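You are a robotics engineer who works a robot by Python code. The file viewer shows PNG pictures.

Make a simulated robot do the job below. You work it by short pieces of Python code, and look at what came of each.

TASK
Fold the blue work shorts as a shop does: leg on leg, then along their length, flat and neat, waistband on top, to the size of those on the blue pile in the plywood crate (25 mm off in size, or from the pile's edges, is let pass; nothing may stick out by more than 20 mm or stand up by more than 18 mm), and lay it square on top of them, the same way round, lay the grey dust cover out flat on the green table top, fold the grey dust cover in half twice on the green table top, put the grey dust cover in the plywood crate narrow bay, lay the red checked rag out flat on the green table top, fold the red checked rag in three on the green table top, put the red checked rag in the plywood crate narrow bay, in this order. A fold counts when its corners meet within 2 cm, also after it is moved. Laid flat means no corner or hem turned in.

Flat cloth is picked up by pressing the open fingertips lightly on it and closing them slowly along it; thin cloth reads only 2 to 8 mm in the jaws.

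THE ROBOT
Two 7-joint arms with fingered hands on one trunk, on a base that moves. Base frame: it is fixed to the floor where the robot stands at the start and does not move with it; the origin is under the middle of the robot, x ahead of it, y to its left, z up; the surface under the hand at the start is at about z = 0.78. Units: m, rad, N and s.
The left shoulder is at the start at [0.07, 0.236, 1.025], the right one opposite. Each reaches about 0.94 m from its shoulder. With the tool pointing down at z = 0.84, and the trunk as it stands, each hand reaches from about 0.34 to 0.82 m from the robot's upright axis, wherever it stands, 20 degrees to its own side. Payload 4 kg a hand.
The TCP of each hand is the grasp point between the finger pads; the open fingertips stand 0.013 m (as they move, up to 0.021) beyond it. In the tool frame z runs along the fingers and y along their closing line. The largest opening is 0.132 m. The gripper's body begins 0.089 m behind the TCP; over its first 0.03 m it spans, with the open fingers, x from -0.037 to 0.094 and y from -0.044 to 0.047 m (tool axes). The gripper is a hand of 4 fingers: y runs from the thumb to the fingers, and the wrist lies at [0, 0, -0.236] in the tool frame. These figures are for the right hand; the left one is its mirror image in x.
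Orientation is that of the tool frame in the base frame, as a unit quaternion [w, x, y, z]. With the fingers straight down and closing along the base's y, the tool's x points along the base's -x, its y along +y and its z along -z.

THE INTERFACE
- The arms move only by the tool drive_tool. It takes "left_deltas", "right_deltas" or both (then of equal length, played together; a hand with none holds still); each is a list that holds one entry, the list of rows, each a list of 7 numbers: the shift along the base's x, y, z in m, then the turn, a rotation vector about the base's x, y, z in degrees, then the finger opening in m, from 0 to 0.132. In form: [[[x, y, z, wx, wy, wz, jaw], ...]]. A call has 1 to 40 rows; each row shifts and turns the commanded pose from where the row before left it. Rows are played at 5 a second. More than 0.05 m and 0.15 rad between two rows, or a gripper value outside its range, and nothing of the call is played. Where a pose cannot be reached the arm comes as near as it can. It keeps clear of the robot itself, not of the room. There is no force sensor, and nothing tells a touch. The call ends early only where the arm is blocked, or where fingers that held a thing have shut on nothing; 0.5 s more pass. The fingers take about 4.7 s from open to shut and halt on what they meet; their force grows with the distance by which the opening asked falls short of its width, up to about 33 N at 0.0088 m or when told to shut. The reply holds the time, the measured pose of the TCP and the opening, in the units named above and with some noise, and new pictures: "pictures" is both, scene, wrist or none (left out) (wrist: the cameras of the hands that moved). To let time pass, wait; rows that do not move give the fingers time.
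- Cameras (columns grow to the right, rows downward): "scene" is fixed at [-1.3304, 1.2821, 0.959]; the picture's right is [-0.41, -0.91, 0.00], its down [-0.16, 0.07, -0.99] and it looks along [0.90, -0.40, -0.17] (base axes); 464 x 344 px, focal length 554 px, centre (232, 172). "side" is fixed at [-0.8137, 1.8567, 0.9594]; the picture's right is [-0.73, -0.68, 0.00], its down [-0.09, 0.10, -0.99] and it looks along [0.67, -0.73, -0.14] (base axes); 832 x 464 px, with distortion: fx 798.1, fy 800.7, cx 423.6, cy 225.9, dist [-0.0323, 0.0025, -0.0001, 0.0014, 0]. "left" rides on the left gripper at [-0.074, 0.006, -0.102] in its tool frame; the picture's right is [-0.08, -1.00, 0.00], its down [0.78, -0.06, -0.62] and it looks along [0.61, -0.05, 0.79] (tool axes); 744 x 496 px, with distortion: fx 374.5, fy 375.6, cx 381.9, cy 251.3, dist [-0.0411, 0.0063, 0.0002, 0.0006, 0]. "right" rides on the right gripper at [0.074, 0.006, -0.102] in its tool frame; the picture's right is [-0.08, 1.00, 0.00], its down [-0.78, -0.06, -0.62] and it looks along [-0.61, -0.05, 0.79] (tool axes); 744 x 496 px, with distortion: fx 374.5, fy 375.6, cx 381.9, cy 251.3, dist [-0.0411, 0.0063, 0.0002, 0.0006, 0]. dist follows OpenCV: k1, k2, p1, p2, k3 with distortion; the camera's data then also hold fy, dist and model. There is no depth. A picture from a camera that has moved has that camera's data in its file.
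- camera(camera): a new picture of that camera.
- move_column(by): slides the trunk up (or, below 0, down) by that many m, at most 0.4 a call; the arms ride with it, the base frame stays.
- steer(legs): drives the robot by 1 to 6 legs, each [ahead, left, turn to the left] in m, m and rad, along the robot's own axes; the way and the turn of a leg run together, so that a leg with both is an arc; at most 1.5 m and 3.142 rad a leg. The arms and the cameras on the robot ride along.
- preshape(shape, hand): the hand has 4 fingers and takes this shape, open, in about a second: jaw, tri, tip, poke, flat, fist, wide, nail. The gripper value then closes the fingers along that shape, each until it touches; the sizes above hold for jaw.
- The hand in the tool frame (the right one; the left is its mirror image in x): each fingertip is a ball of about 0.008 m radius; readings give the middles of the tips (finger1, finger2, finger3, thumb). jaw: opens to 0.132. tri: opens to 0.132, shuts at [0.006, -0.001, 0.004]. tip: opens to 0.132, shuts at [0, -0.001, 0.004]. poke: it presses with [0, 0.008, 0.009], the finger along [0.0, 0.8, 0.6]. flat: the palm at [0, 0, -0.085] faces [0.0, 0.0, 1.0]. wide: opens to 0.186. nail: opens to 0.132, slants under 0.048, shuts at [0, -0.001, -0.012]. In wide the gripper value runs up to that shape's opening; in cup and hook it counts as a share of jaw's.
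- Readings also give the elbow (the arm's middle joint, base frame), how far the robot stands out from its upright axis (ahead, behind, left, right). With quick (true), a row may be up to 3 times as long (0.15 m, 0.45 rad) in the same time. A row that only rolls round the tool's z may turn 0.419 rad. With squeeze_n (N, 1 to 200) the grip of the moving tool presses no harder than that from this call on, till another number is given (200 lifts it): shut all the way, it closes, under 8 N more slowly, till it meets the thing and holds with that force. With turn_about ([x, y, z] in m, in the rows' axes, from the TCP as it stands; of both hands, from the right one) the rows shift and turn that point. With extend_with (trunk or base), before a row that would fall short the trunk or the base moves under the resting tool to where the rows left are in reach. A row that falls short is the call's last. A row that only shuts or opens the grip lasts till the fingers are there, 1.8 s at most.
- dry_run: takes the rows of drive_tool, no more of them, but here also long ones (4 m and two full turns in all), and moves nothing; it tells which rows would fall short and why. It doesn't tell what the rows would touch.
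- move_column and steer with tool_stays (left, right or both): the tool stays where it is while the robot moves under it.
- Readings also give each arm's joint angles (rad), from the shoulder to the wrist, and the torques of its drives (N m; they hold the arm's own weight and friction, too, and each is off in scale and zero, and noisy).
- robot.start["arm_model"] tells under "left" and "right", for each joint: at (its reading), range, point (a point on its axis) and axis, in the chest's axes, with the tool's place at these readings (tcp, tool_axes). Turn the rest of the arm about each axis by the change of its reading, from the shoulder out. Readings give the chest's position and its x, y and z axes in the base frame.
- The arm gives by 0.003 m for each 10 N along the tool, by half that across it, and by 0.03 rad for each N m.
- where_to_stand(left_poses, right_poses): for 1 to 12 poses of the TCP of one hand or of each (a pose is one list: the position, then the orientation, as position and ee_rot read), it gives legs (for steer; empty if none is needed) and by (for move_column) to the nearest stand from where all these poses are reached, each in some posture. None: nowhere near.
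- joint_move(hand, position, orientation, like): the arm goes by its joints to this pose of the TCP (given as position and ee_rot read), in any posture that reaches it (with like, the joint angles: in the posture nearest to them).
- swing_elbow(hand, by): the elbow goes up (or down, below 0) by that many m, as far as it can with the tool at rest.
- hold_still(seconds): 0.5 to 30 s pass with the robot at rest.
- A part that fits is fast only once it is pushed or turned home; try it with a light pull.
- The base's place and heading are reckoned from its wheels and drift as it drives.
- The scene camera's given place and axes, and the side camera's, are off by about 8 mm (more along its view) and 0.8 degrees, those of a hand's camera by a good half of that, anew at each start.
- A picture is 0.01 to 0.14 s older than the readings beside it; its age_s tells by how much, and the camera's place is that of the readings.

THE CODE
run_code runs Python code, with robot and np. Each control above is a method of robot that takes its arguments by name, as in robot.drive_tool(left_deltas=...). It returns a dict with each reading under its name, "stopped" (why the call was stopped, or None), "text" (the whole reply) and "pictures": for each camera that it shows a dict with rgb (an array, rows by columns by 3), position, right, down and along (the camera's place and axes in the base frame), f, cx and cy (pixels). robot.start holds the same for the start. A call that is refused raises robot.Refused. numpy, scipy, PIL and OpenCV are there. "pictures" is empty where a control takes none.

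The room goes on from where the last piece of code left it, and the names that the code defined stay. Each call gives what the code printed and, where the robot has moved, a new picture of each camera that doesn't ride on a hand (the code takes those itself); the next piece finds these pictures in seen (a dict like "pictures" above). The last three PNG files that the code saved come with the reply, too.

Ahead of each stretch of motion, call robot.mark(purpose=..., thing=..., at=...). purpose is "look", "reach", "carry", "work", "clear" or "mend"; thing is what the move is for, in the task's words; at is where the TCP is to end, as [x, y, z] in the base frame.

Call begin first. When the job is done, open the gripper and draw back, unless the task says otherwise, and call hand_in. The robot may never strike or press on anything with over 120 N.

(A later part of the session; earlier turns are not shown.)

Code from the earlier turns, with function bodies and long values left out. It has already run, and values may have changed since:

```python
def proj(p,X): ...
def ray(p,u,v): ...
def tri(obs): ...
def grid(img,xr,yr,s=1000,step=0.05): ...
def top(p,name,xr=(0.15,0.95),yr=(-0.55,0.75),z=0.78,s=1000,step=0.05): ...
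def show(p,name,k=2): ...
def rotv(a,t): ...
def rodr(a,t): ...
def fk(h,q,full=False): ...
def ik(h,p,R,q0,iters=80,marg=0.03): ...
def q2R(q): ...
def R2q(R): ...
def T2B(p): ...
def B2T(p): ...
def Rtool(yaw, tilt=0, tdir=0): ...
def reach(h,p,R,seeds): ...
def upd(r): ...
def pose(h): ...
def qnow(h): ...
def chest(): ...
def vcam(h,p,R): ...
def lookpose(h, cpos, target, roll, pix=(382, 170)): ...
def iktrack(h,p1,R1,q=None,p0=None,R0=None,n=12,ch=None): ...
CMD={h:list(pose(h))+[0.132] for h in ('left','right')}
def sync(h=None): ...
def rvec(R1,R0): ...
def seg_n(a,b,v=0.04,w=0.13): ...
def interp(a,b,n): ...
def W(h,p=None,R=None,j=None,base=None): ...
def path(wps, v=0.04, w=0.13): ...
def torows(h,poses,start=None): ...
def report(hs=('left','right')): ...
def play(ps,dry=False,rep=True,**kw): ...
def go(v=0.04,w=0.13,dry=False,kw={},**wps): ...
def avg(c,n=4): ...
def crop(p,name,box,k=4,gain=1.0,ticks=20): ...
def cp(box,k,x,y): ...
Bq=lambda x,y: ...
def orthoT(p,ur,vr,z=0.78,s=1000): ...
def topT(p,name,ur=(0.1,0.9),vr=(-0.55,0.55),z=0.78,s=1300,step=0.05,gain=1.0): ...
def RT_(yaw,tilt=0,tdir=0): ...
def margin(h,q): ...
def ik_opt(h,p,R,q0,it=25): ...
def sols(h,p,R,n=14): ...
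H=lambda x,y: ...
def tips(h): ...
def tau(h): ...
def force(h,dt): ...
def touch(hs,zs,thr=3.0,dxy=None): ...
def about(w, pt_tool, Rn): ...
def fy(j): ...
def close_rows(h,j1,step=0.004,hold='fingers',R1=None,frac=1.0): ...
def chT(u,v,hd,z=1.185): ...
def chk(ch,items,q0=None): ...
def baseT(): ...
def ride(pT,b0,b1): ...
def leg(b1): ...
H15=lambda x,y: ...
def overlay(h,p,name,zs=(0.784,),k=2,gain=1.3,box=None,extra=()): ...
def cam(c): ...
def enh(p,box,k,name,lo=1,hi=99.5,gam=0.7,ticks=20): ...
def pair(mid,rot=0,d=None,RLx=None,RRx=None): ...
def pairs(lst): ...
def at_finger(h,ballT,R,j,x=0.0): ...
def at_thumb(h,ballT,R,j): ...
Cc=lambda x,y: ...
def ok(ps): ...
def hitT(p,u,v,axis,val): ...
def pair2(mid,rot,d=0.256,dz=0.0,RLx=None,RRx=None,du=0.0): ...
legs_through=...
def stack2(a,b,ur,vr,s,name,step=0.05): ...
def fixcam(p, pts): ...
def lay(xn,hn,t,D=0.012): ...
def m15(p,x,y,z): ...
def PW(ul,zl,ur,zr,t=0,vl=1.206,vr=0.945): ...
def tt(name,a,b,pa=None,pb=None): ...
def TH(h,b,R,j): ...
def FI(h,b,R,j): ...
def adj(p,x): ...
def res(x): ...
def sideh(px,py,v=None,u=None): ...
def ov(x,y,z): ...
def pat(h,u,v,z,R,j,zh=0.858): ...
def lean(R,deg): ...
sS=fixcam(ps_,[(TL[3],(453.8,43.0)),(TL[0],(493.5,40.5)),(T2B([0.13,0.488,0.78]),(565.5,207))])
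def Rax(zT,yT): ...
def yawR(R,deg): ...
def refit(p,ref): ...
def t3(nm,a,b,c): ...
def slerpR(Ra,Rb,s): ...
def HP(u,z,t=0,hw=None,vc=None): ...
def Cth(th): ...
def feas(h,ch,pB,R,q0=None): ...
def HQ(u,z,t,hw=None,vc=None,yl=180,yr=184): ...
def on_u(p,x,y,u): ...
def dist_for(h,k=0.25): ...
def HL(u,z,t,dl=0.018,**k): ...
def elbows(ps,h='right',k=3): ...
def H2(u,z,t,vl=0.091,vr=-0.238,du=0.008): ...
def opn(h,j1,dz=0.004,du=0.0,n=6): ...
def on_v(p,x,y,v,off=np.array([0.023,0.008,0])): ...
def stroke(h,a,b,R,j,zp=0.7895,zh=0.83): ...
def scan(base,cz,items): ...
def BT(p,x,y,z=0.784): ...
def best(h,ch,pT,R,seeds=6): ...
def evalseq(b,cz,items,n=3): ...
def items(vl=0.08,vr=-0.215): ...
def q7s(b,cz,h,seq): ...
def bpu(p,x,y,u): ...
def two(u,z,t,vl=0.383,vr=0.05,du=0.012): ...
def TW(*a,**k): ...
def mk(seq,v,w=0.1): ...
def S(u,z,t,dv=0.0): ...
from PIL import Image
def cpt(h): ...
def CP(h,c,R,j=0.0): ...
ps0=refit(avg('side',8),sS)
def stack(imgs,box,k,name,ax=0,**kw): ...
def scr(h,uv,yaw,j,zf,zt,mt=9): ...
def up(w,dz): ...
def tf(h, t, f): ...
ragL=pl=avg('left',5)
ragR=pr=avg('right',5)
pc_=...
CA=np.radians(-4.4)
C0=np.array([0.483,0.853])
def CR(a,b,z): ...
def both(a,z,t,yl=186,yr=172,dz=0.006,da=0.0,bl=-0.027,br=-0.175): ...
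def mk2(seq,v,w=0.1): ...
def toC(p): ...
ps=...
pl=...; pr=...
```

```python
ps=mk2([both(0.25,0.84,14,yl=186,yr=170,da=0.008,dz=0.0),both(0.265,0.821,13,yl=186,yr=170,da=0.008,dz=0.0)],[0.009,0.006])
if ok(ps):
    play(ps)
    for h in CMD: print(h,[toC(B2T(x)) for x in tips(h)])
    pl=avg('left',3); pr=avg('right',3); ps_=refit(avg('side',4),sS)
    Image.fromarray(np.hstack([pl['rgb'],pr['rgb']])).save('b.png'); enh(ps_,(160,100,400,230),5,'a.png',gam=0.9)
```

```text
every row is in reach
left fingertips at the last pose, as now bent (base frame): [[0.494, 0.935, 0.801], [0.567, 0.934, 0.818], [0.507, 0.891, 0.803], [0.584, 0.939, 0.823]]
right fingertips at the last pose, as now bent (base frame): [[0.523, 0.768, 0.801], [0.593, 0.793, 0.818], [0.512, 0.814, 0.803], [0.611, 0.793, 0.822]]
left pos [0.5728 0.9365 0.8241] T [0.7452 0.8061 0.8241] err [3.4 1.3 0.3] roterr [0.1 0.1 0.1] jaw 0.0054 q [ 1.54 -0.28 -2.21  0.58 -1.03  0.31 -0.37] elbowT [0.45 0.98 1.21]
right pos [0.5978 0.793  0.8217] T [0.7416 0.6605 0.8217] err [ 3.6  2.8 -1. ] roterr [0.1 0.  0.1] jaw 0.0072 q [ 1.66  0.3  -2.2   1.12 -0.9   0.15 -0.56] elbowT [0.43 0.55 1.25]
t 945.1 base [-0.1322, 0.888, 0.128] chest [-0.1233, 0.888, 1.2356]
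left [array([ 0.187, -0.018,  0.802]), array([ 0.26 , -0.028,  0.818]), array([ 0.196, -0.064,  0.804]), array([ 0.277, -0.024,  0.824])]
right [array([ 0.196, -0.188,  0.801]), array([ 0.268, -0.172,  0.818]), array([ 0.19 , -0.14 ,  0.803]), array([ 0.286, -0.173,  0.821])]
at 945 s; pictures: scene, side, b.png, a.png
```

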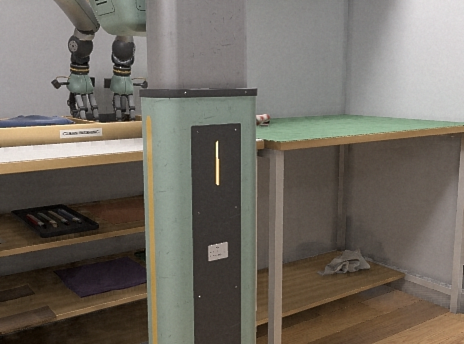

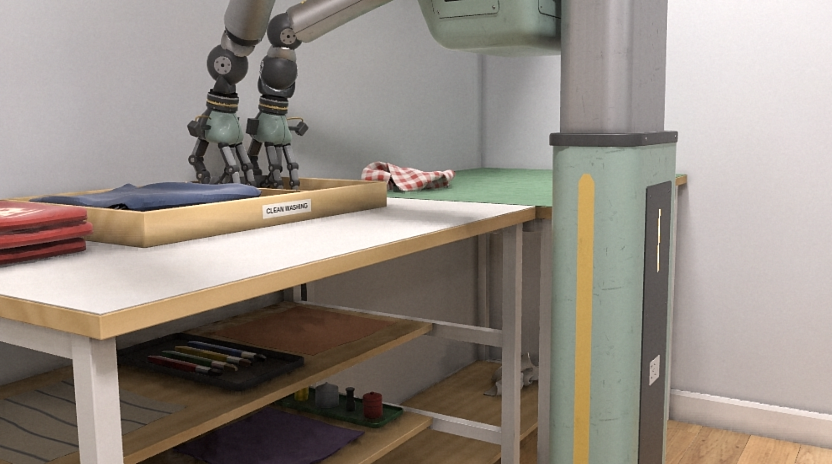

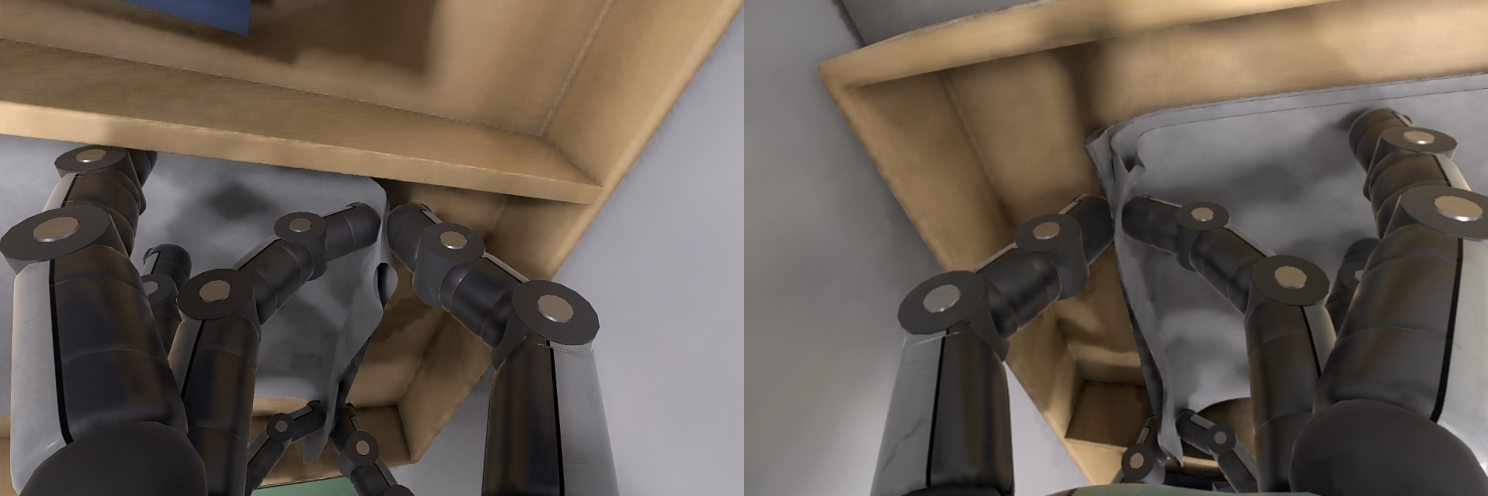

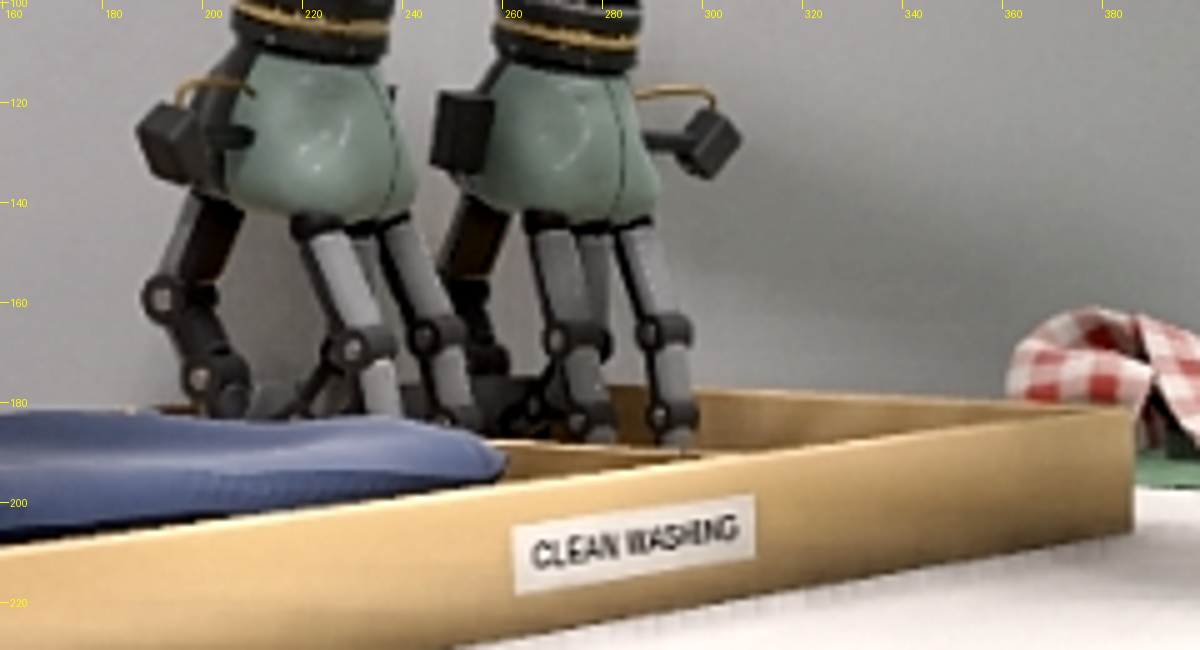

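```python
wp={}
for h in CMD:
    p,R,j=CMD[h]; f=B2T(p+R@np.array([0,fy(0.0),0.005])); e=np.array([np.cos(CA),np.sin(CA),0])
    wp[h]=[FI(h,f+e*s+[0,0,dz],R,jj) for s,dz,jj in [(-0.002,0.001,0.010),(-0.001,0.004,0.015),(0,0.010,0.018),(0.001,0.018,0.020),(0.002,0.028,0.021),(0.001,0.042,0.023),(-0.006,0.06,0.028),(-0.03,0.085,0.034),(-0.075,0.115,0.04),(-0.12,0.14,0.046)]]
ps=path(wp,v=0.03); print(len(ps['left']))
if ok(ps):
    robot.mark(purpose='clear',thing='grey dust cover',at=[float(x) for x in ps['left'][-1][0]])
    play(ps)
    pl=avg('left',4); pr=avg('right',4)
    Image.fromarray(np.hstack([pl['rgb'],pr['rgb']])).save('b.png')
```

```text
13
every row is in reach
left fingertips at the last pose, as now bent (base frame): [[0.396, 0.927, 0.946], [0.47, 0.926, 0.963], [0.41, 0.883, 0.948], [0.486, 0.932, 0.968]]
right fingertips at the last pose, as now bent (base frame): [[0.427, 0.754, 0.946], [0.496, 0.779, 0.963], [0.415, 0.8, 0.948], [0.514, 0.779, 0.967]]
left pos [0.4741 0.9275 0.9682] T [0.6466 0.8166 0.9682] err [ 2.4 -0.  -0.7] roterr [0.2 0.2 0. ] jaw 0.0448 q [ 1.9   0.02 -1.94  1.39 -1.23  0.17 -0.01] elbowT [0.46 1.08 1.34]
right pos [0.4999 0.7782 0.9671] T [0.6427 0.6652 0.9671] err [ 2.4  2.  -0.8] roterr [-0.   0.   0.1] jaw 0.0445 q [ 2.    0.56 -2.08  1.71 -1.15  0.1  -0.34] elbowT [0.38 0.48 1.35]
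t 948.9 base [-0.1322, 0.8881, 0.128] chest [-0.1236, 0.8878, 1.236]
at 949 s; pictures: scene, side, b.png
```

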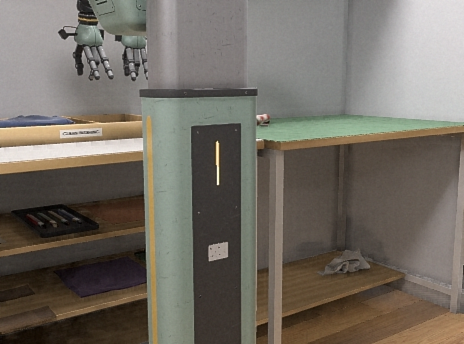

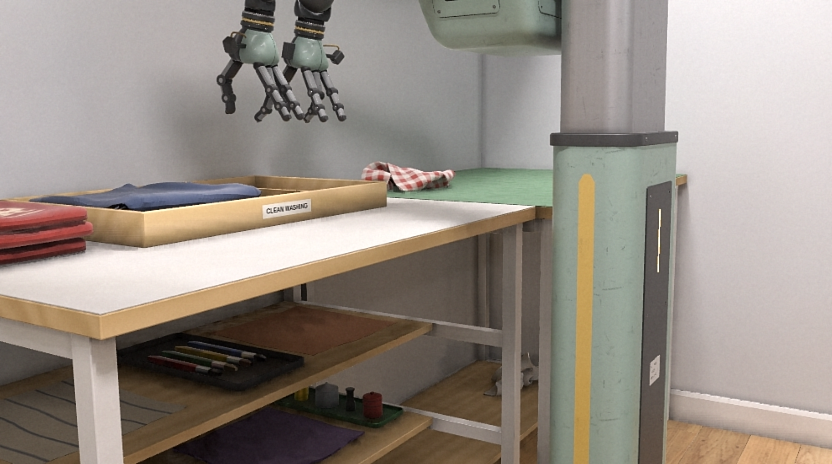

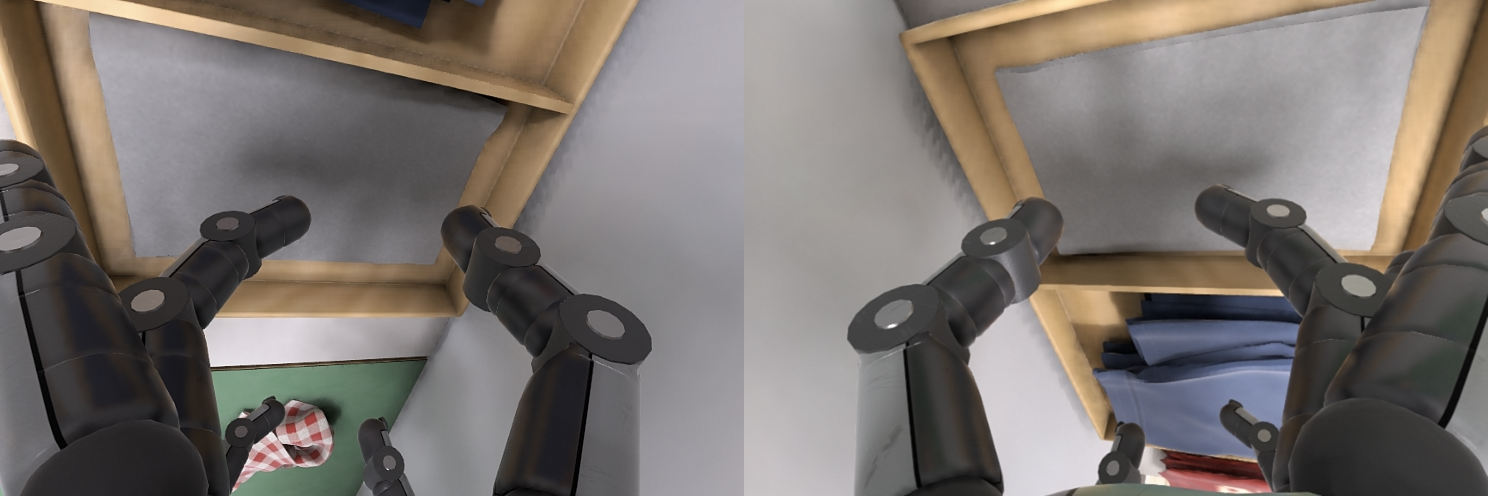

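```python
pl=avg('left',10); pr=avg('right',10)
enh(pr,(600,0,720,70),10,'a.png',gam=1.0,ticks=10); enh(pl,(100,215,200,285),10,'b.png',gam=1.0,ticks=10); enh(pr,(230,30,350,120),9,'c.png',gam=1.0,ticks=10)
print([toC(BT(pr,*q,0.792)) for q in [(684,8),(252,68),(628,250),(315,252)]],[toC(BT(pl,*q,0.792)) for q in [(135,257),(433,262),(507,107),(88,25)]])
```

```text
[array([ 0.032, -0.198,  0.792]), array([ 0.312, -0.2  ,  0.792]), array([ 0.027, -0.024,  0.792]), array([ 0.314, -0.02 ,  0.792])] [array([ 0.031, -0.196,  0.792]), array([ 0.308, -0.183,  0.792]), array([ 0.312, -0.016,  0.792]), array([ 0.028, -0.02 ,  0.792])]
at 949 s; pictures: a.png, b.png, c.png
```

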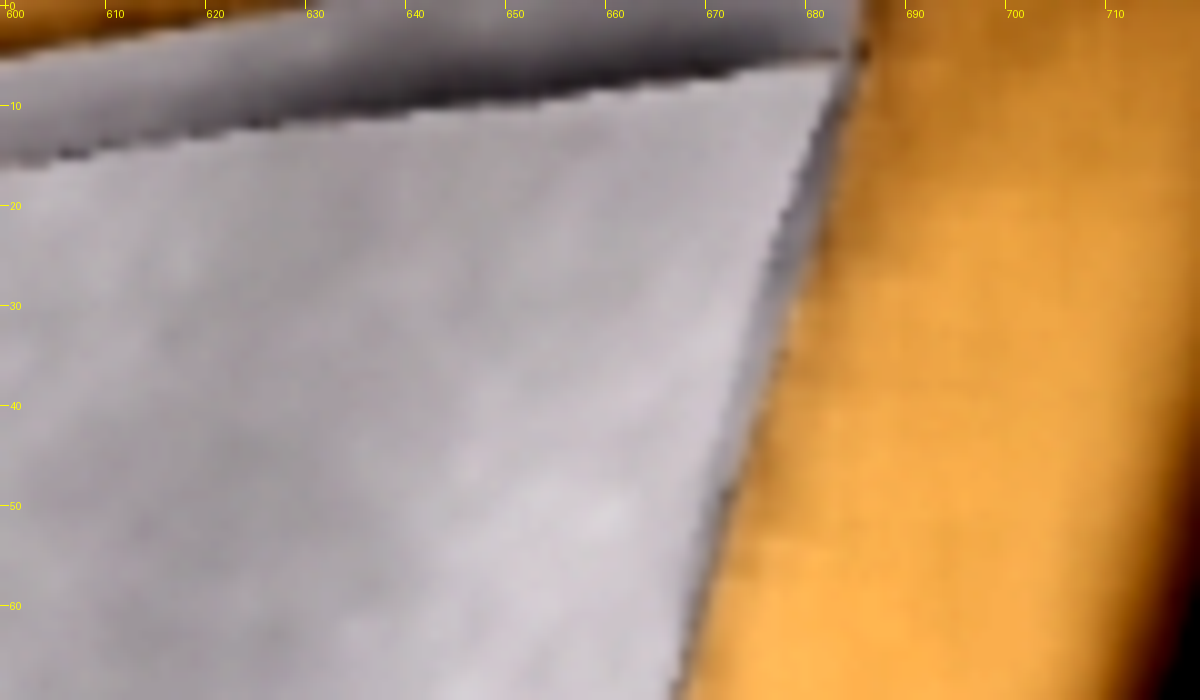

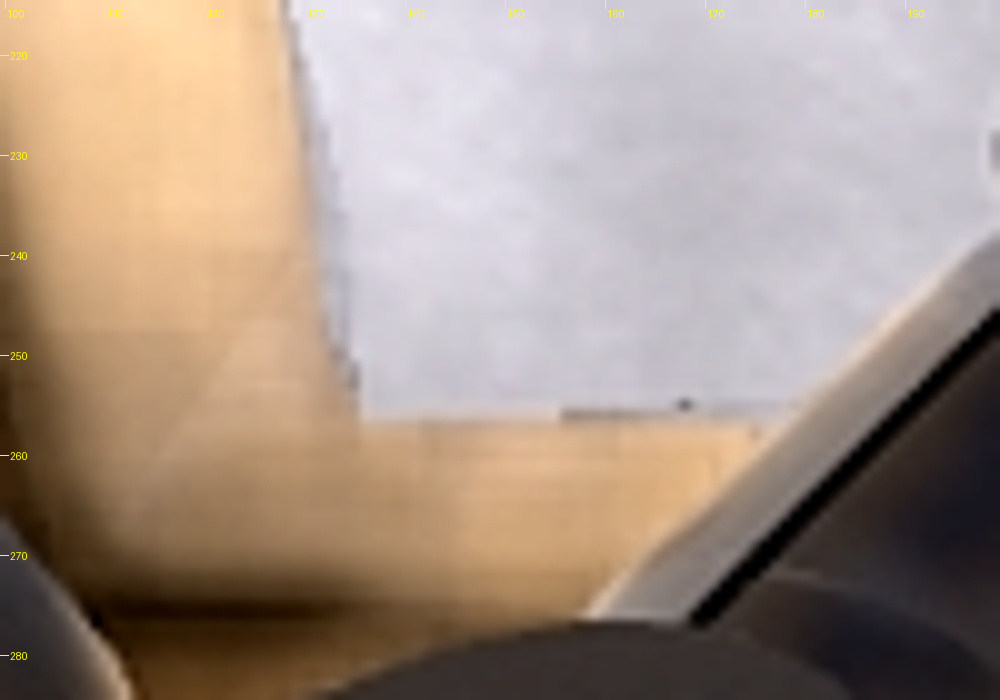

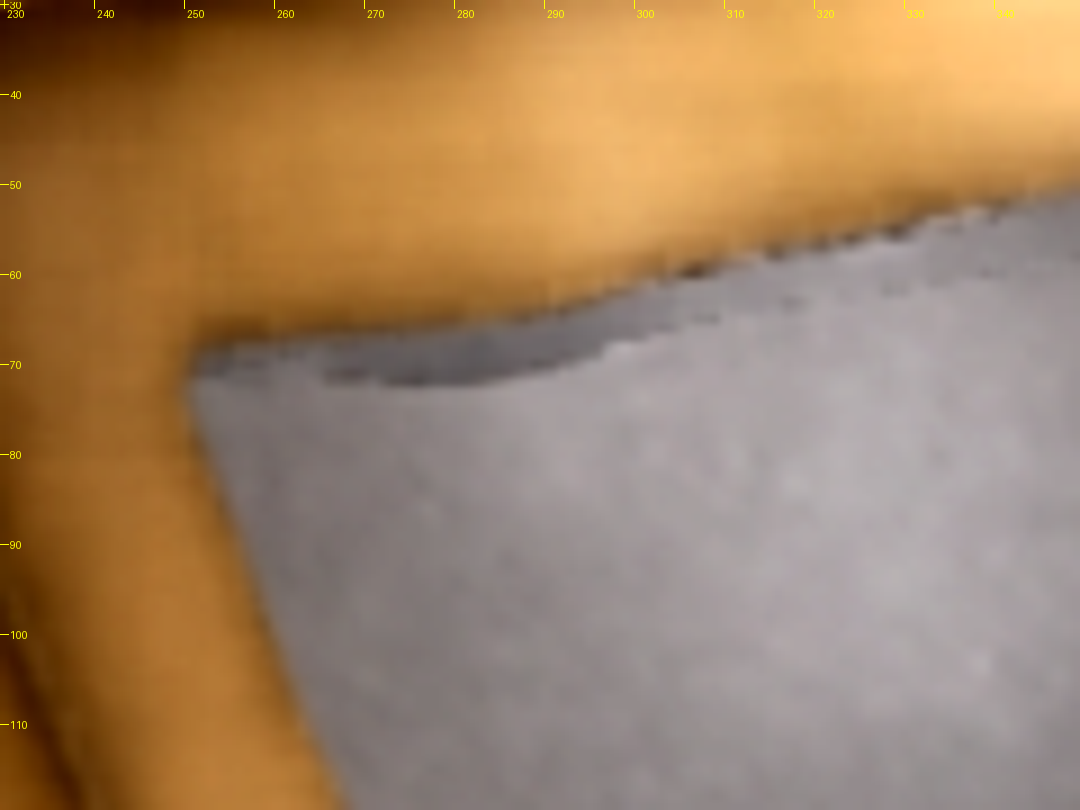

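```python
ps=path({'left':[(T2B(CR(0.05,-0.02,0.95)),RT_(180,10,0),0.05)],'right':[(T2B(CR(0.05,-0.19,0.935)),RT_(180,10,0),0.05)]},v=0.025)
play(ps,rep=False)
pl=avg('left',6); pr=avg('right',10)
x,y=proj(pr,T2B(CR(0.03,-0.2,0.79))); print(x,y)
Image.fromarray(np.hstack([pl['rgb'],pr['rgb']])).save('b.png')
enh(pr,(int(x)-70,max(0,int(y)-35),int(x)+40,int(y)+55),10,'a.png',gam=1.0,ticks=10)
```

```text
457.77618113669354 78.09645413454069
at 951 s; pictures: scene, side, b.png, a.png
```

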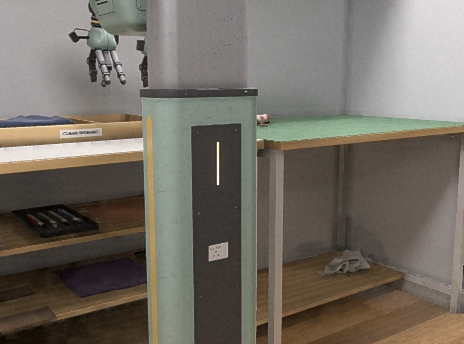

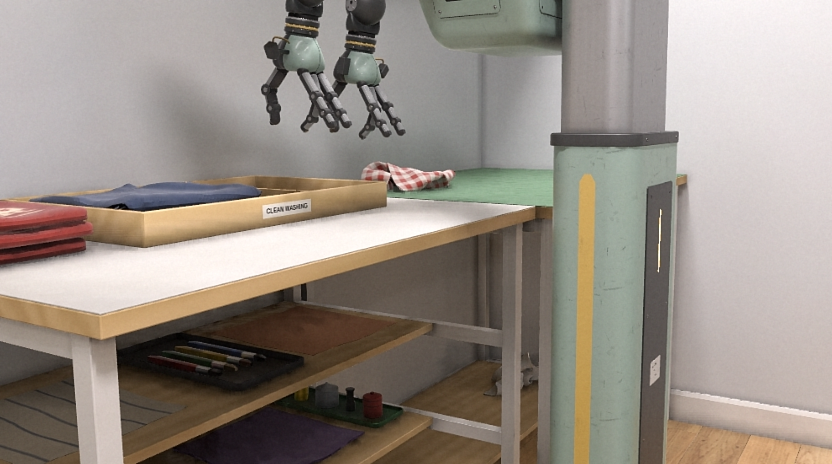

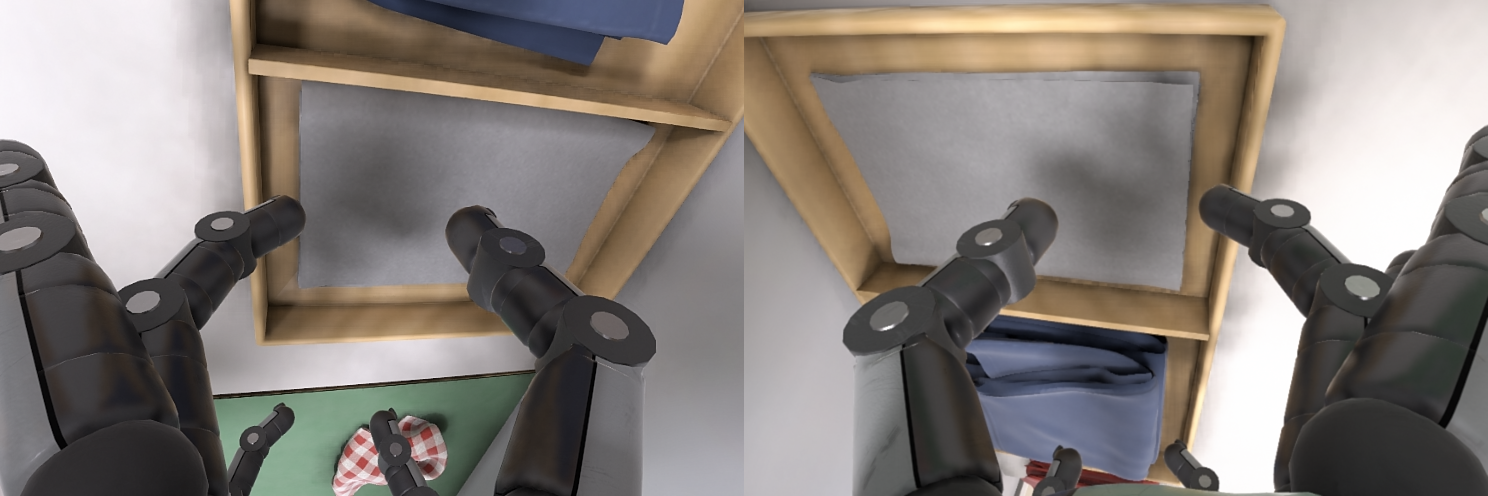

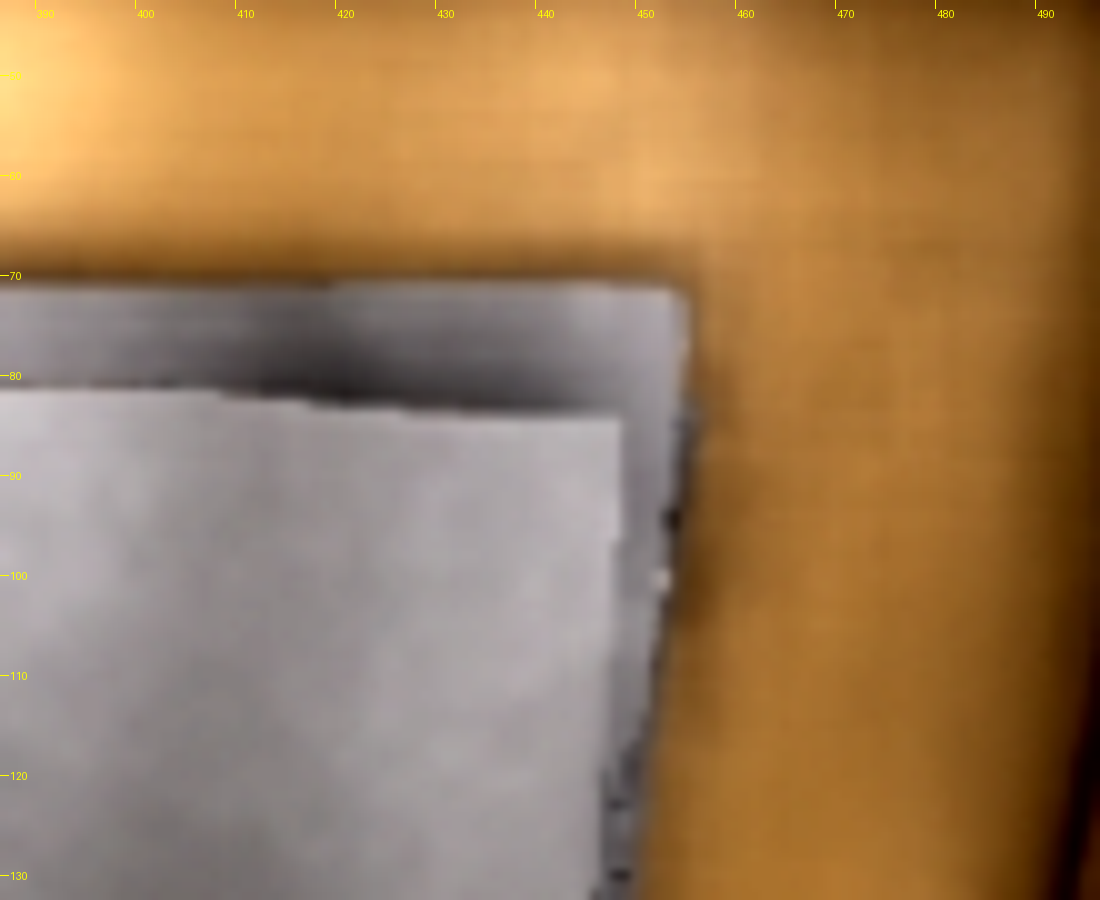

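```python
pr=avg('right',24)
enh(pr,(430,62,470,135),14,'a.png',gam=0.8,ticks=10)
print(toC(BT(pr,448,84,0.795)),toC(BT(pr,455,71,0.790)),toC(BT(pr,456,84,0.788)))
enh(ragL,(500,0,740,220),5,'b.png',gam=0.9); enh(ragR,(100,35,260,245),5,'c.png',gam=0.9)
```

```text
[ 0.035 -0.198  0.795] [ 0.032 -0.204  0.79 ] [ 0.03  -0.196  0.788]
at 951 s; pictures: a.png, b.png, c.png
```

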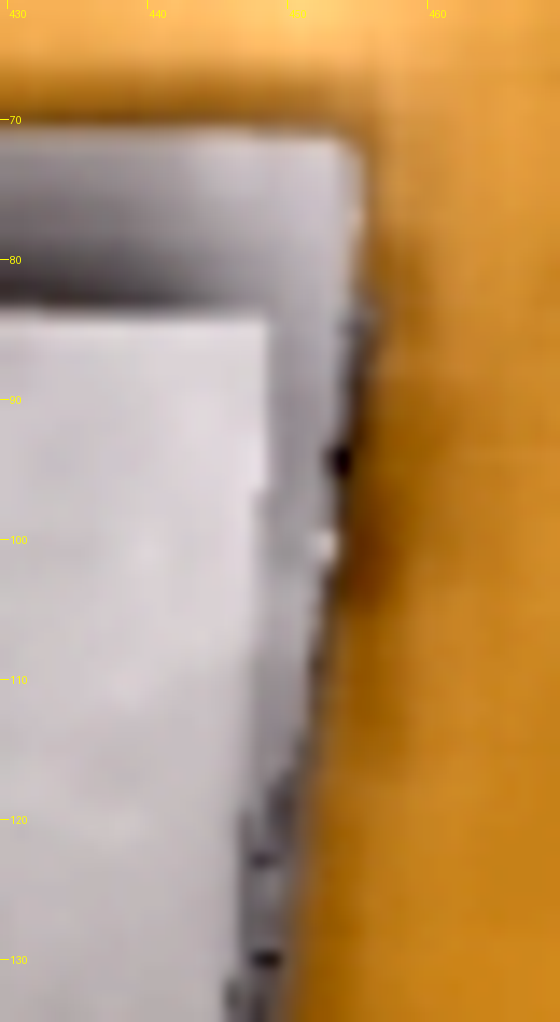

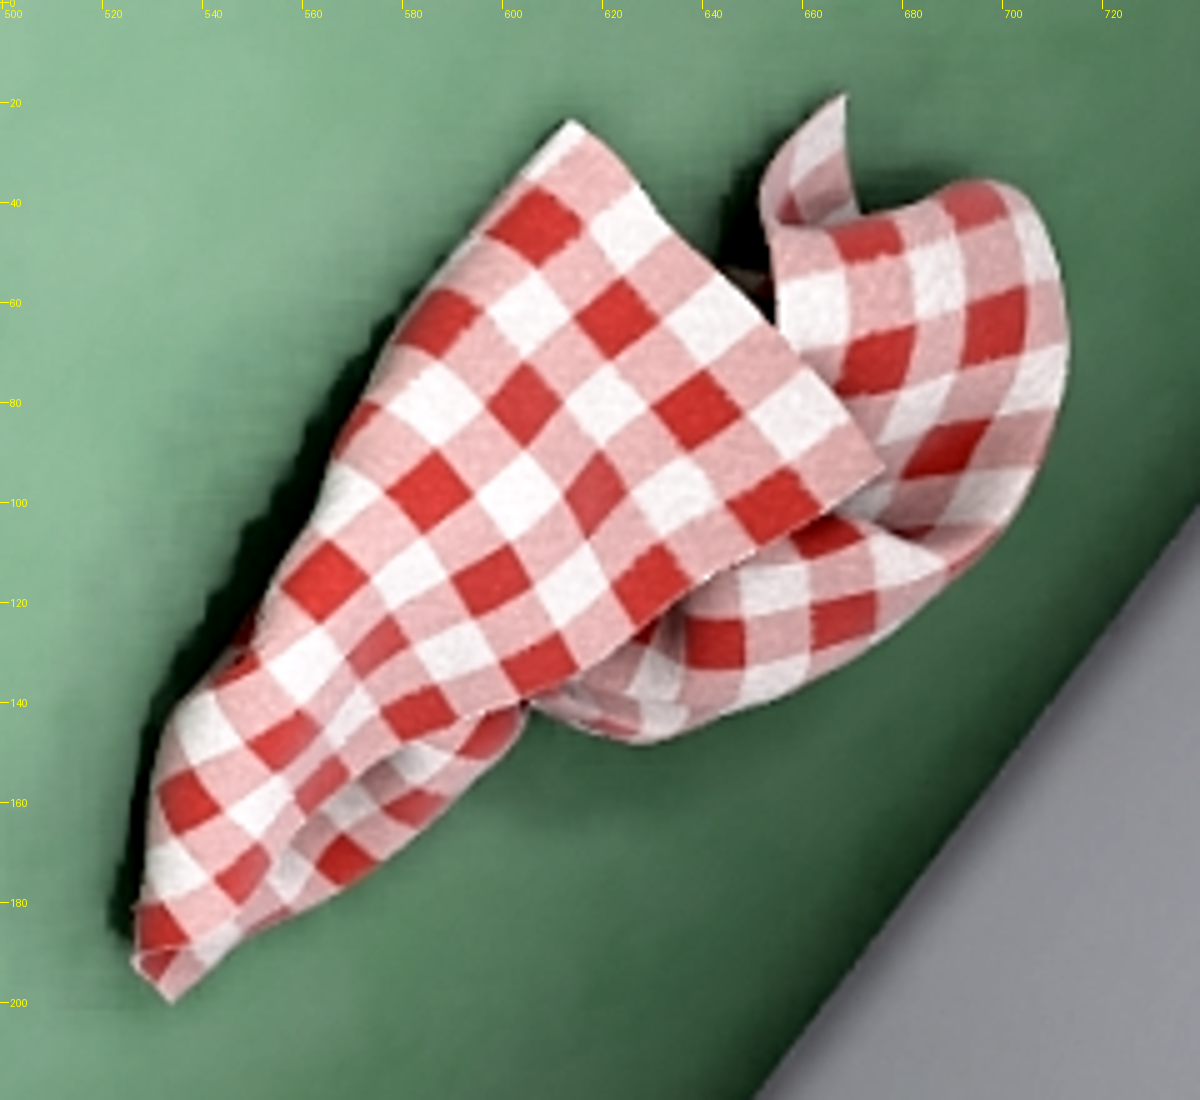

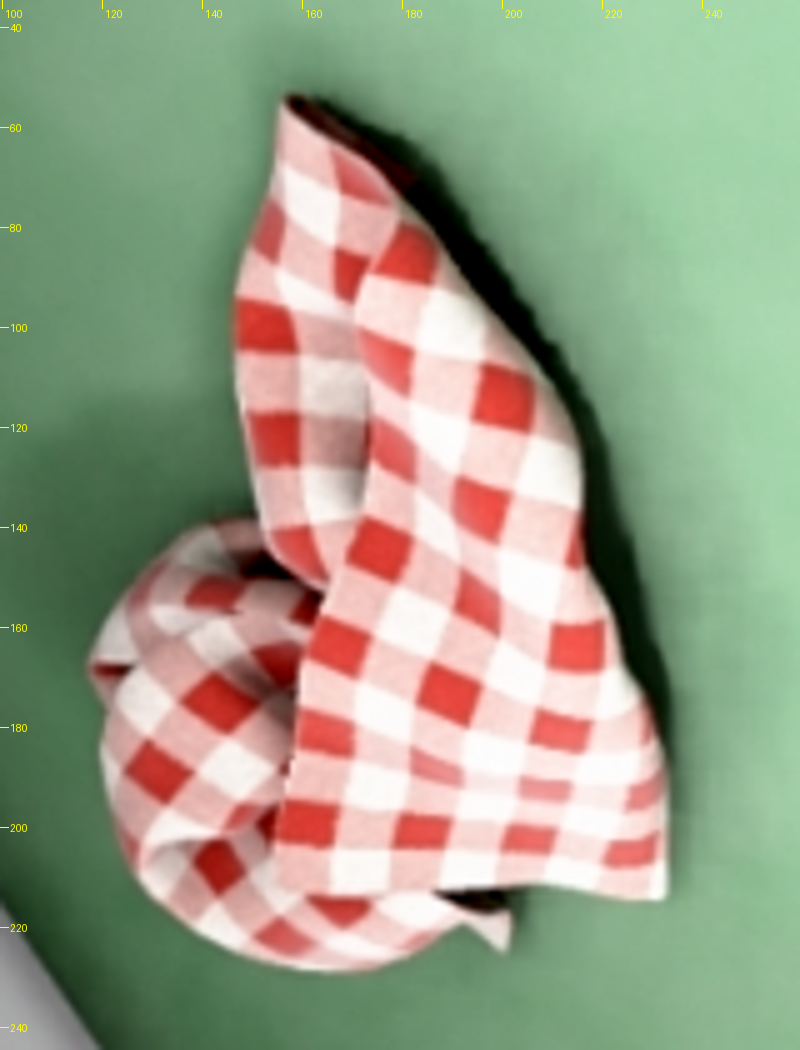

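```python
for n,a,b in [('C1',(676.5,93),(155,212)),('C2',(668.5,18),(200.5,224.5)),('foldL',(613,23.5),(232.5,214)),('tipR',(533.5,200),(156,54)),('red1',(655,102),(161,199)),('red3',(608,133),(167,163)),('red4',(583,142),(175,144)),('redA',(639,81),(184,201)),('redB',(623,63),(205,202)),('redC',(607,45),(225,204))]:
    tt(n,a,b,ragL,ragR)
print(BT(ragR,181,70,0.783))
```

```text
C1 [0.652 0.311 0.837] [array([2.1, 0.6]), array([ 1.5, -0.7])]
C2 [0.649 0.378 0.772] [array([1.6, 0.4]), array([ 1. , -0.5])]
foldL [0.579 0.361 0.773] [array([2.3, 0.6]), array([ 1.5, -0.6])]
tipR [0.577 0.123 0.78 ] [array([2.6, 1. ]), array([ 3.3, -0.9])]
red1 [0.639 0.296 0.828] [array([1.9, 0.6]), array([ 1.5, -0.7])]
red3 [0.609 0.248 0.816] [array([2.1, 0.7]), array([ 1.9, -0.8])]
red4 [0.592 0.228 0.803] [array([2.9, 1. ]), array([ 2.8, -1. ])]
redA [0.62  0.312 0.809] [array([2.3, 0.7]), array([ 1.8, -0.8])]
redB [0.601 0.325 0.792] [array([2.2, 0.6]), array([ 1.6, -0.7])]
redC [0.58  0.339 0.778] [array([2.2, 0.6]), array([ 1.6, -0.7])]
[0.556 0.145 0.783]
at 951 s; pictures: none, as the robot has not moved
```

```python
for n,a,b in [('shelf right-front corner',(588,379),(403,273)),('grey cloth',(515,380),(347,262))]:
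    X,e=tri([(ps0,*a),(pc_,*b)]); print(n,np.round(B2T(X),3),e)
for base in [(-0.10,0.17,0),(-0.03,0.15,0),(0.0,0.14,0),(-0.05,0.14,-10)]:
    scan(base,1.235,{'left':[([0.64,0.31,0.84],RT_(215,0,0)),([0.64,0.31,0.84],RT_(215,15,-30)),([0.645,0.375,0.79],RT_(260,0,0))],'right':[([0.56,0.14,0.79],RT_(150,0,0)),([0.64,0.31,0.84],RT_(215,15,60))]})
```

```text
shelf right-front corner [ 0.408 -0.486  0.086] [array([0.1, 0.5]), array([-0. , -0.4])]
grey cloth [ 0.606 -0.338  0.105] [array([-0.1, -2.4]), array([-0.2,  1.7])]
(-0.1, 0.17, 0) 1.235 
    l ['0.019/0.03', '0.000/0.47', '0.025/0.03']
    r ['0.000/0.19/0.03', '0.039/0.03/0.08']
(-0.03, 0.15, 0) 1.235 
    l ['0.000/0.34', '0.000/0.50', '0.000/0.35']
    r ['0.000/0.37/-0.05', '0.012/0.03/0.06']
(0.0, 0.14, 0) 1.235 
    l ['0.000/0.35', '0.000/0.49', '0.000/0.35']
    r ['0.000/0.37/-0.07', '0.002/0.03/0.05']
(-0.05, 0.14, -10) 1.235 
    l ['0.000/0.33', '0.000/0.48', '0.000/0.35']
    r ['0.012/0.03/-0.01', '0.075/0.03/-0.01']
at 951 s; pictures: none, as the robot has not moved
```

```python
robot.mark(purpose='reach',thing='red checked rag',at=[float(x) for x in T2B([0.645,0.31,0.85])])
r=upd(robot.steer(legs=legs_through([(-0.235,0.885,0),(-0.235,0.25,0),(-0.12,0.11,0)]))); print(r['stopped']); sync()
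for h in CMD: CMD[h][2]=0.05
report(); print(baseT())
pl=avg('left',4); pr=avg('right',4)
Image.fromarray(np.hstack([pl['rgb'],pr['rgb']])).save('b.png')
```

```text
None
left pos [0.3353 0.1302 0.9495] T [0.3543 0.062  0.9495] err [0. 0. 0.] roterr [0. 0. 0.] jaw 0.0486 q [ 1.97  0.06 -1.95  1.8  -1.18  0.14  0.22] elbowT [0.27 0.32 1.36]
right pos [ 0.3644 -0.0354  0.9337] T [ 0.3504 -0.1061  0.9337] err [0. 0. 0.] roterr [0. 0. 0.] jaw 0.0481 q [ 2.02  0.73 -2.11  2.13 -1.15 -0.01 -0.3 ] elbowT [ 0.18 -0.35  1.34]
t 958.2 base [-0.1519, 0.0767, 0.175] chest [-0.1474, 0.0764, 1.2356]
(np.float64(-0.1295723152496424), np.float64(0.10380142157430834), np.float64(-1.2621489164435147))
at 958 s; pictures: scene, side, b.png
```

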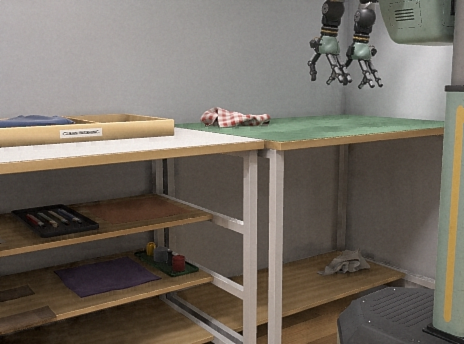

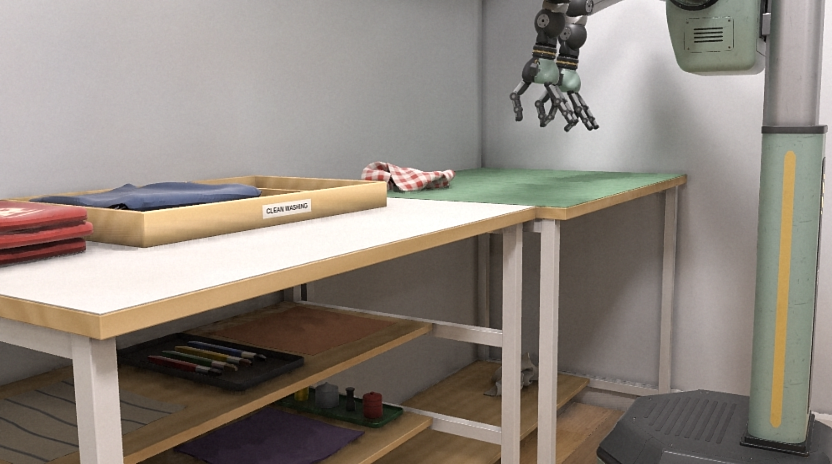

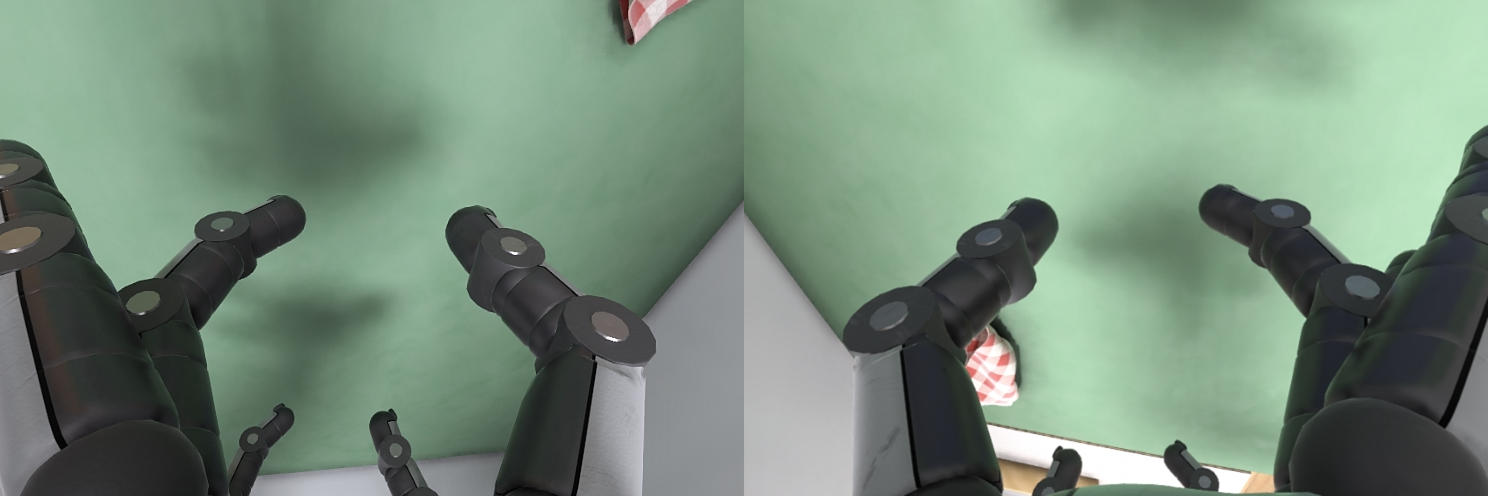

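```python
print('left edge',BT(pr,250,425,0.78),BT(pr,500,471,0.78),'back',BT(pl,744,200,0.78),BT(pl,650,313,0.78),BT(pr,0,210,0.78),BT(pr,100,338,0.78),'right',BT(pl,240,474,0.78),BT(pl,500,452,0.78),'tip',BT(pl,632,44,0.79))
ps=path({'left':[(T2B([0.47,0.30,0.95]),RT_(195,12,0),0.045)],'right':[(T2B([0.48,0.08,0.93]),RT_(170,12,0),0.045)]},v=0.035)
if ok(ps):
    play(ps)
    pl=avg('left',4); pr=avg('right',4)
    Image.fromarray(np.hstack([pl['rgb'],pr['rgb']])).save('b.png')
```

```text
left edge [0.614 0.422 0.78 ] [0.209 0.441 0.78 ] back [ 0.794 -0.009  0.78 ] [ 0.787 -0.185  0.78 ] [0.799 0.017 0.78 ] [0.795 0.231 0.78 ] right [ 0.229 -0.526  0.78 ] [ 0.697 -0.566  0.78 ] tip [0.558 0.116 0.79 ]
every row is in reach
left fingertips at the last pose, as now bent (base frame): [[0.302, 0.362, 0.94], [0.377, 0.373, 0.939], [0.321, 0.321, 0.943], [0.434, 0.402, 0.953]]
right fingertips at the last pose, as now bent (base frame): [[0.353, 0.148, 0.919], [0.425, 0.172, 0.917], [0.357, 0.194, 0.919], [0.489, 0.174, 0.933]]
left pos [0.4041 0.387  0.9493] T [0.4721 0.3003 0.9493] err [ 2.   0.7 -0.7] roterr [-0.1  0.1 -0.3] jaw 0.0446 q [ 2.    0.59 -2.15  1.74 -1.1   0.11 -0.18] elbowT [0.23 0.5  1.35]
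right pos [0.4555 0.1738 0.9294] T [0.4807 0.0812 0.9294] err [ 0.5  1.3 -0.6] roterr [-0.1 -0.1  0.2] jaw 0.0454 q [ 1.85  0.12 -2.01  1.43 -1.15  0.13 -0.09] elbowT [ 0.27 -0.15  1.32]
t 961.0 base [-0.152, 0.0767, 0.177] chest [-0.1473, 0.0788, 1.2363]
at 961 s; pictures: scene, side, b.png
```

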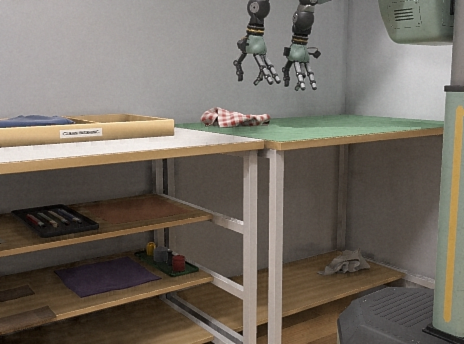

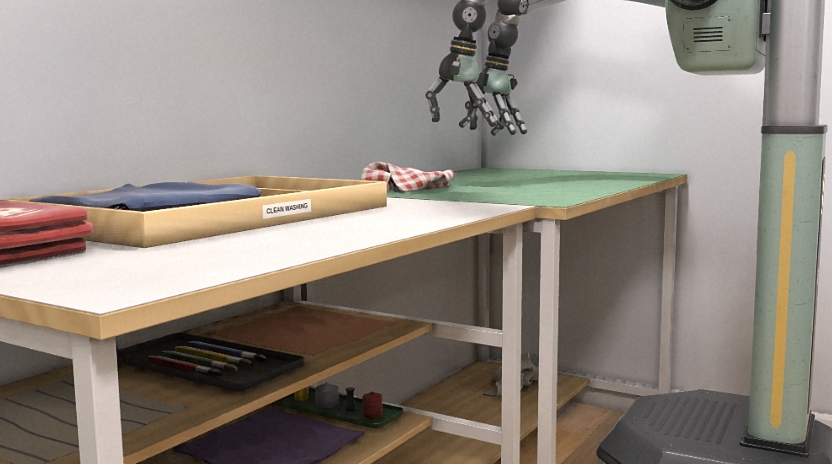

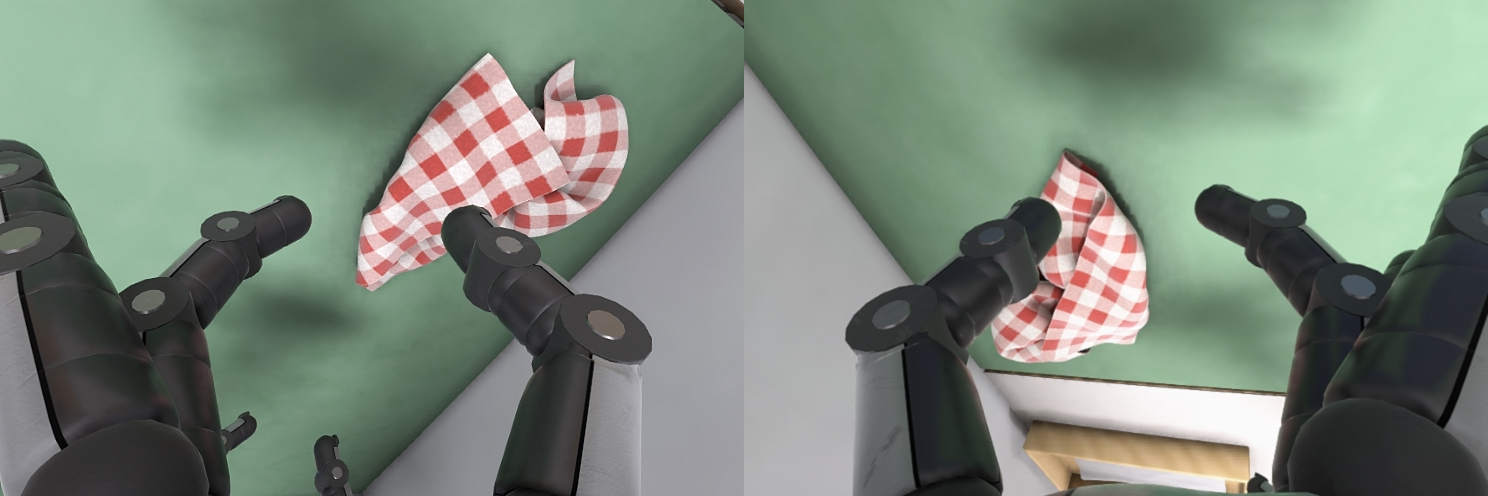

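```python
pl=avg('left',6); pr=avg('right',6); ps_=refit(avg('side',10),sS)
enh(pl,(340,40,640,300),4,'a.png',gam=0.9); enh(pr,(235,135,415,375),5,'b.png',gam=0.9); enh(ps_,(350,150,465,200),10,'c.png',gam=0.8,ticks=10)
```

```text
at 961 s; pictures: a.png, b.png, c.png
```

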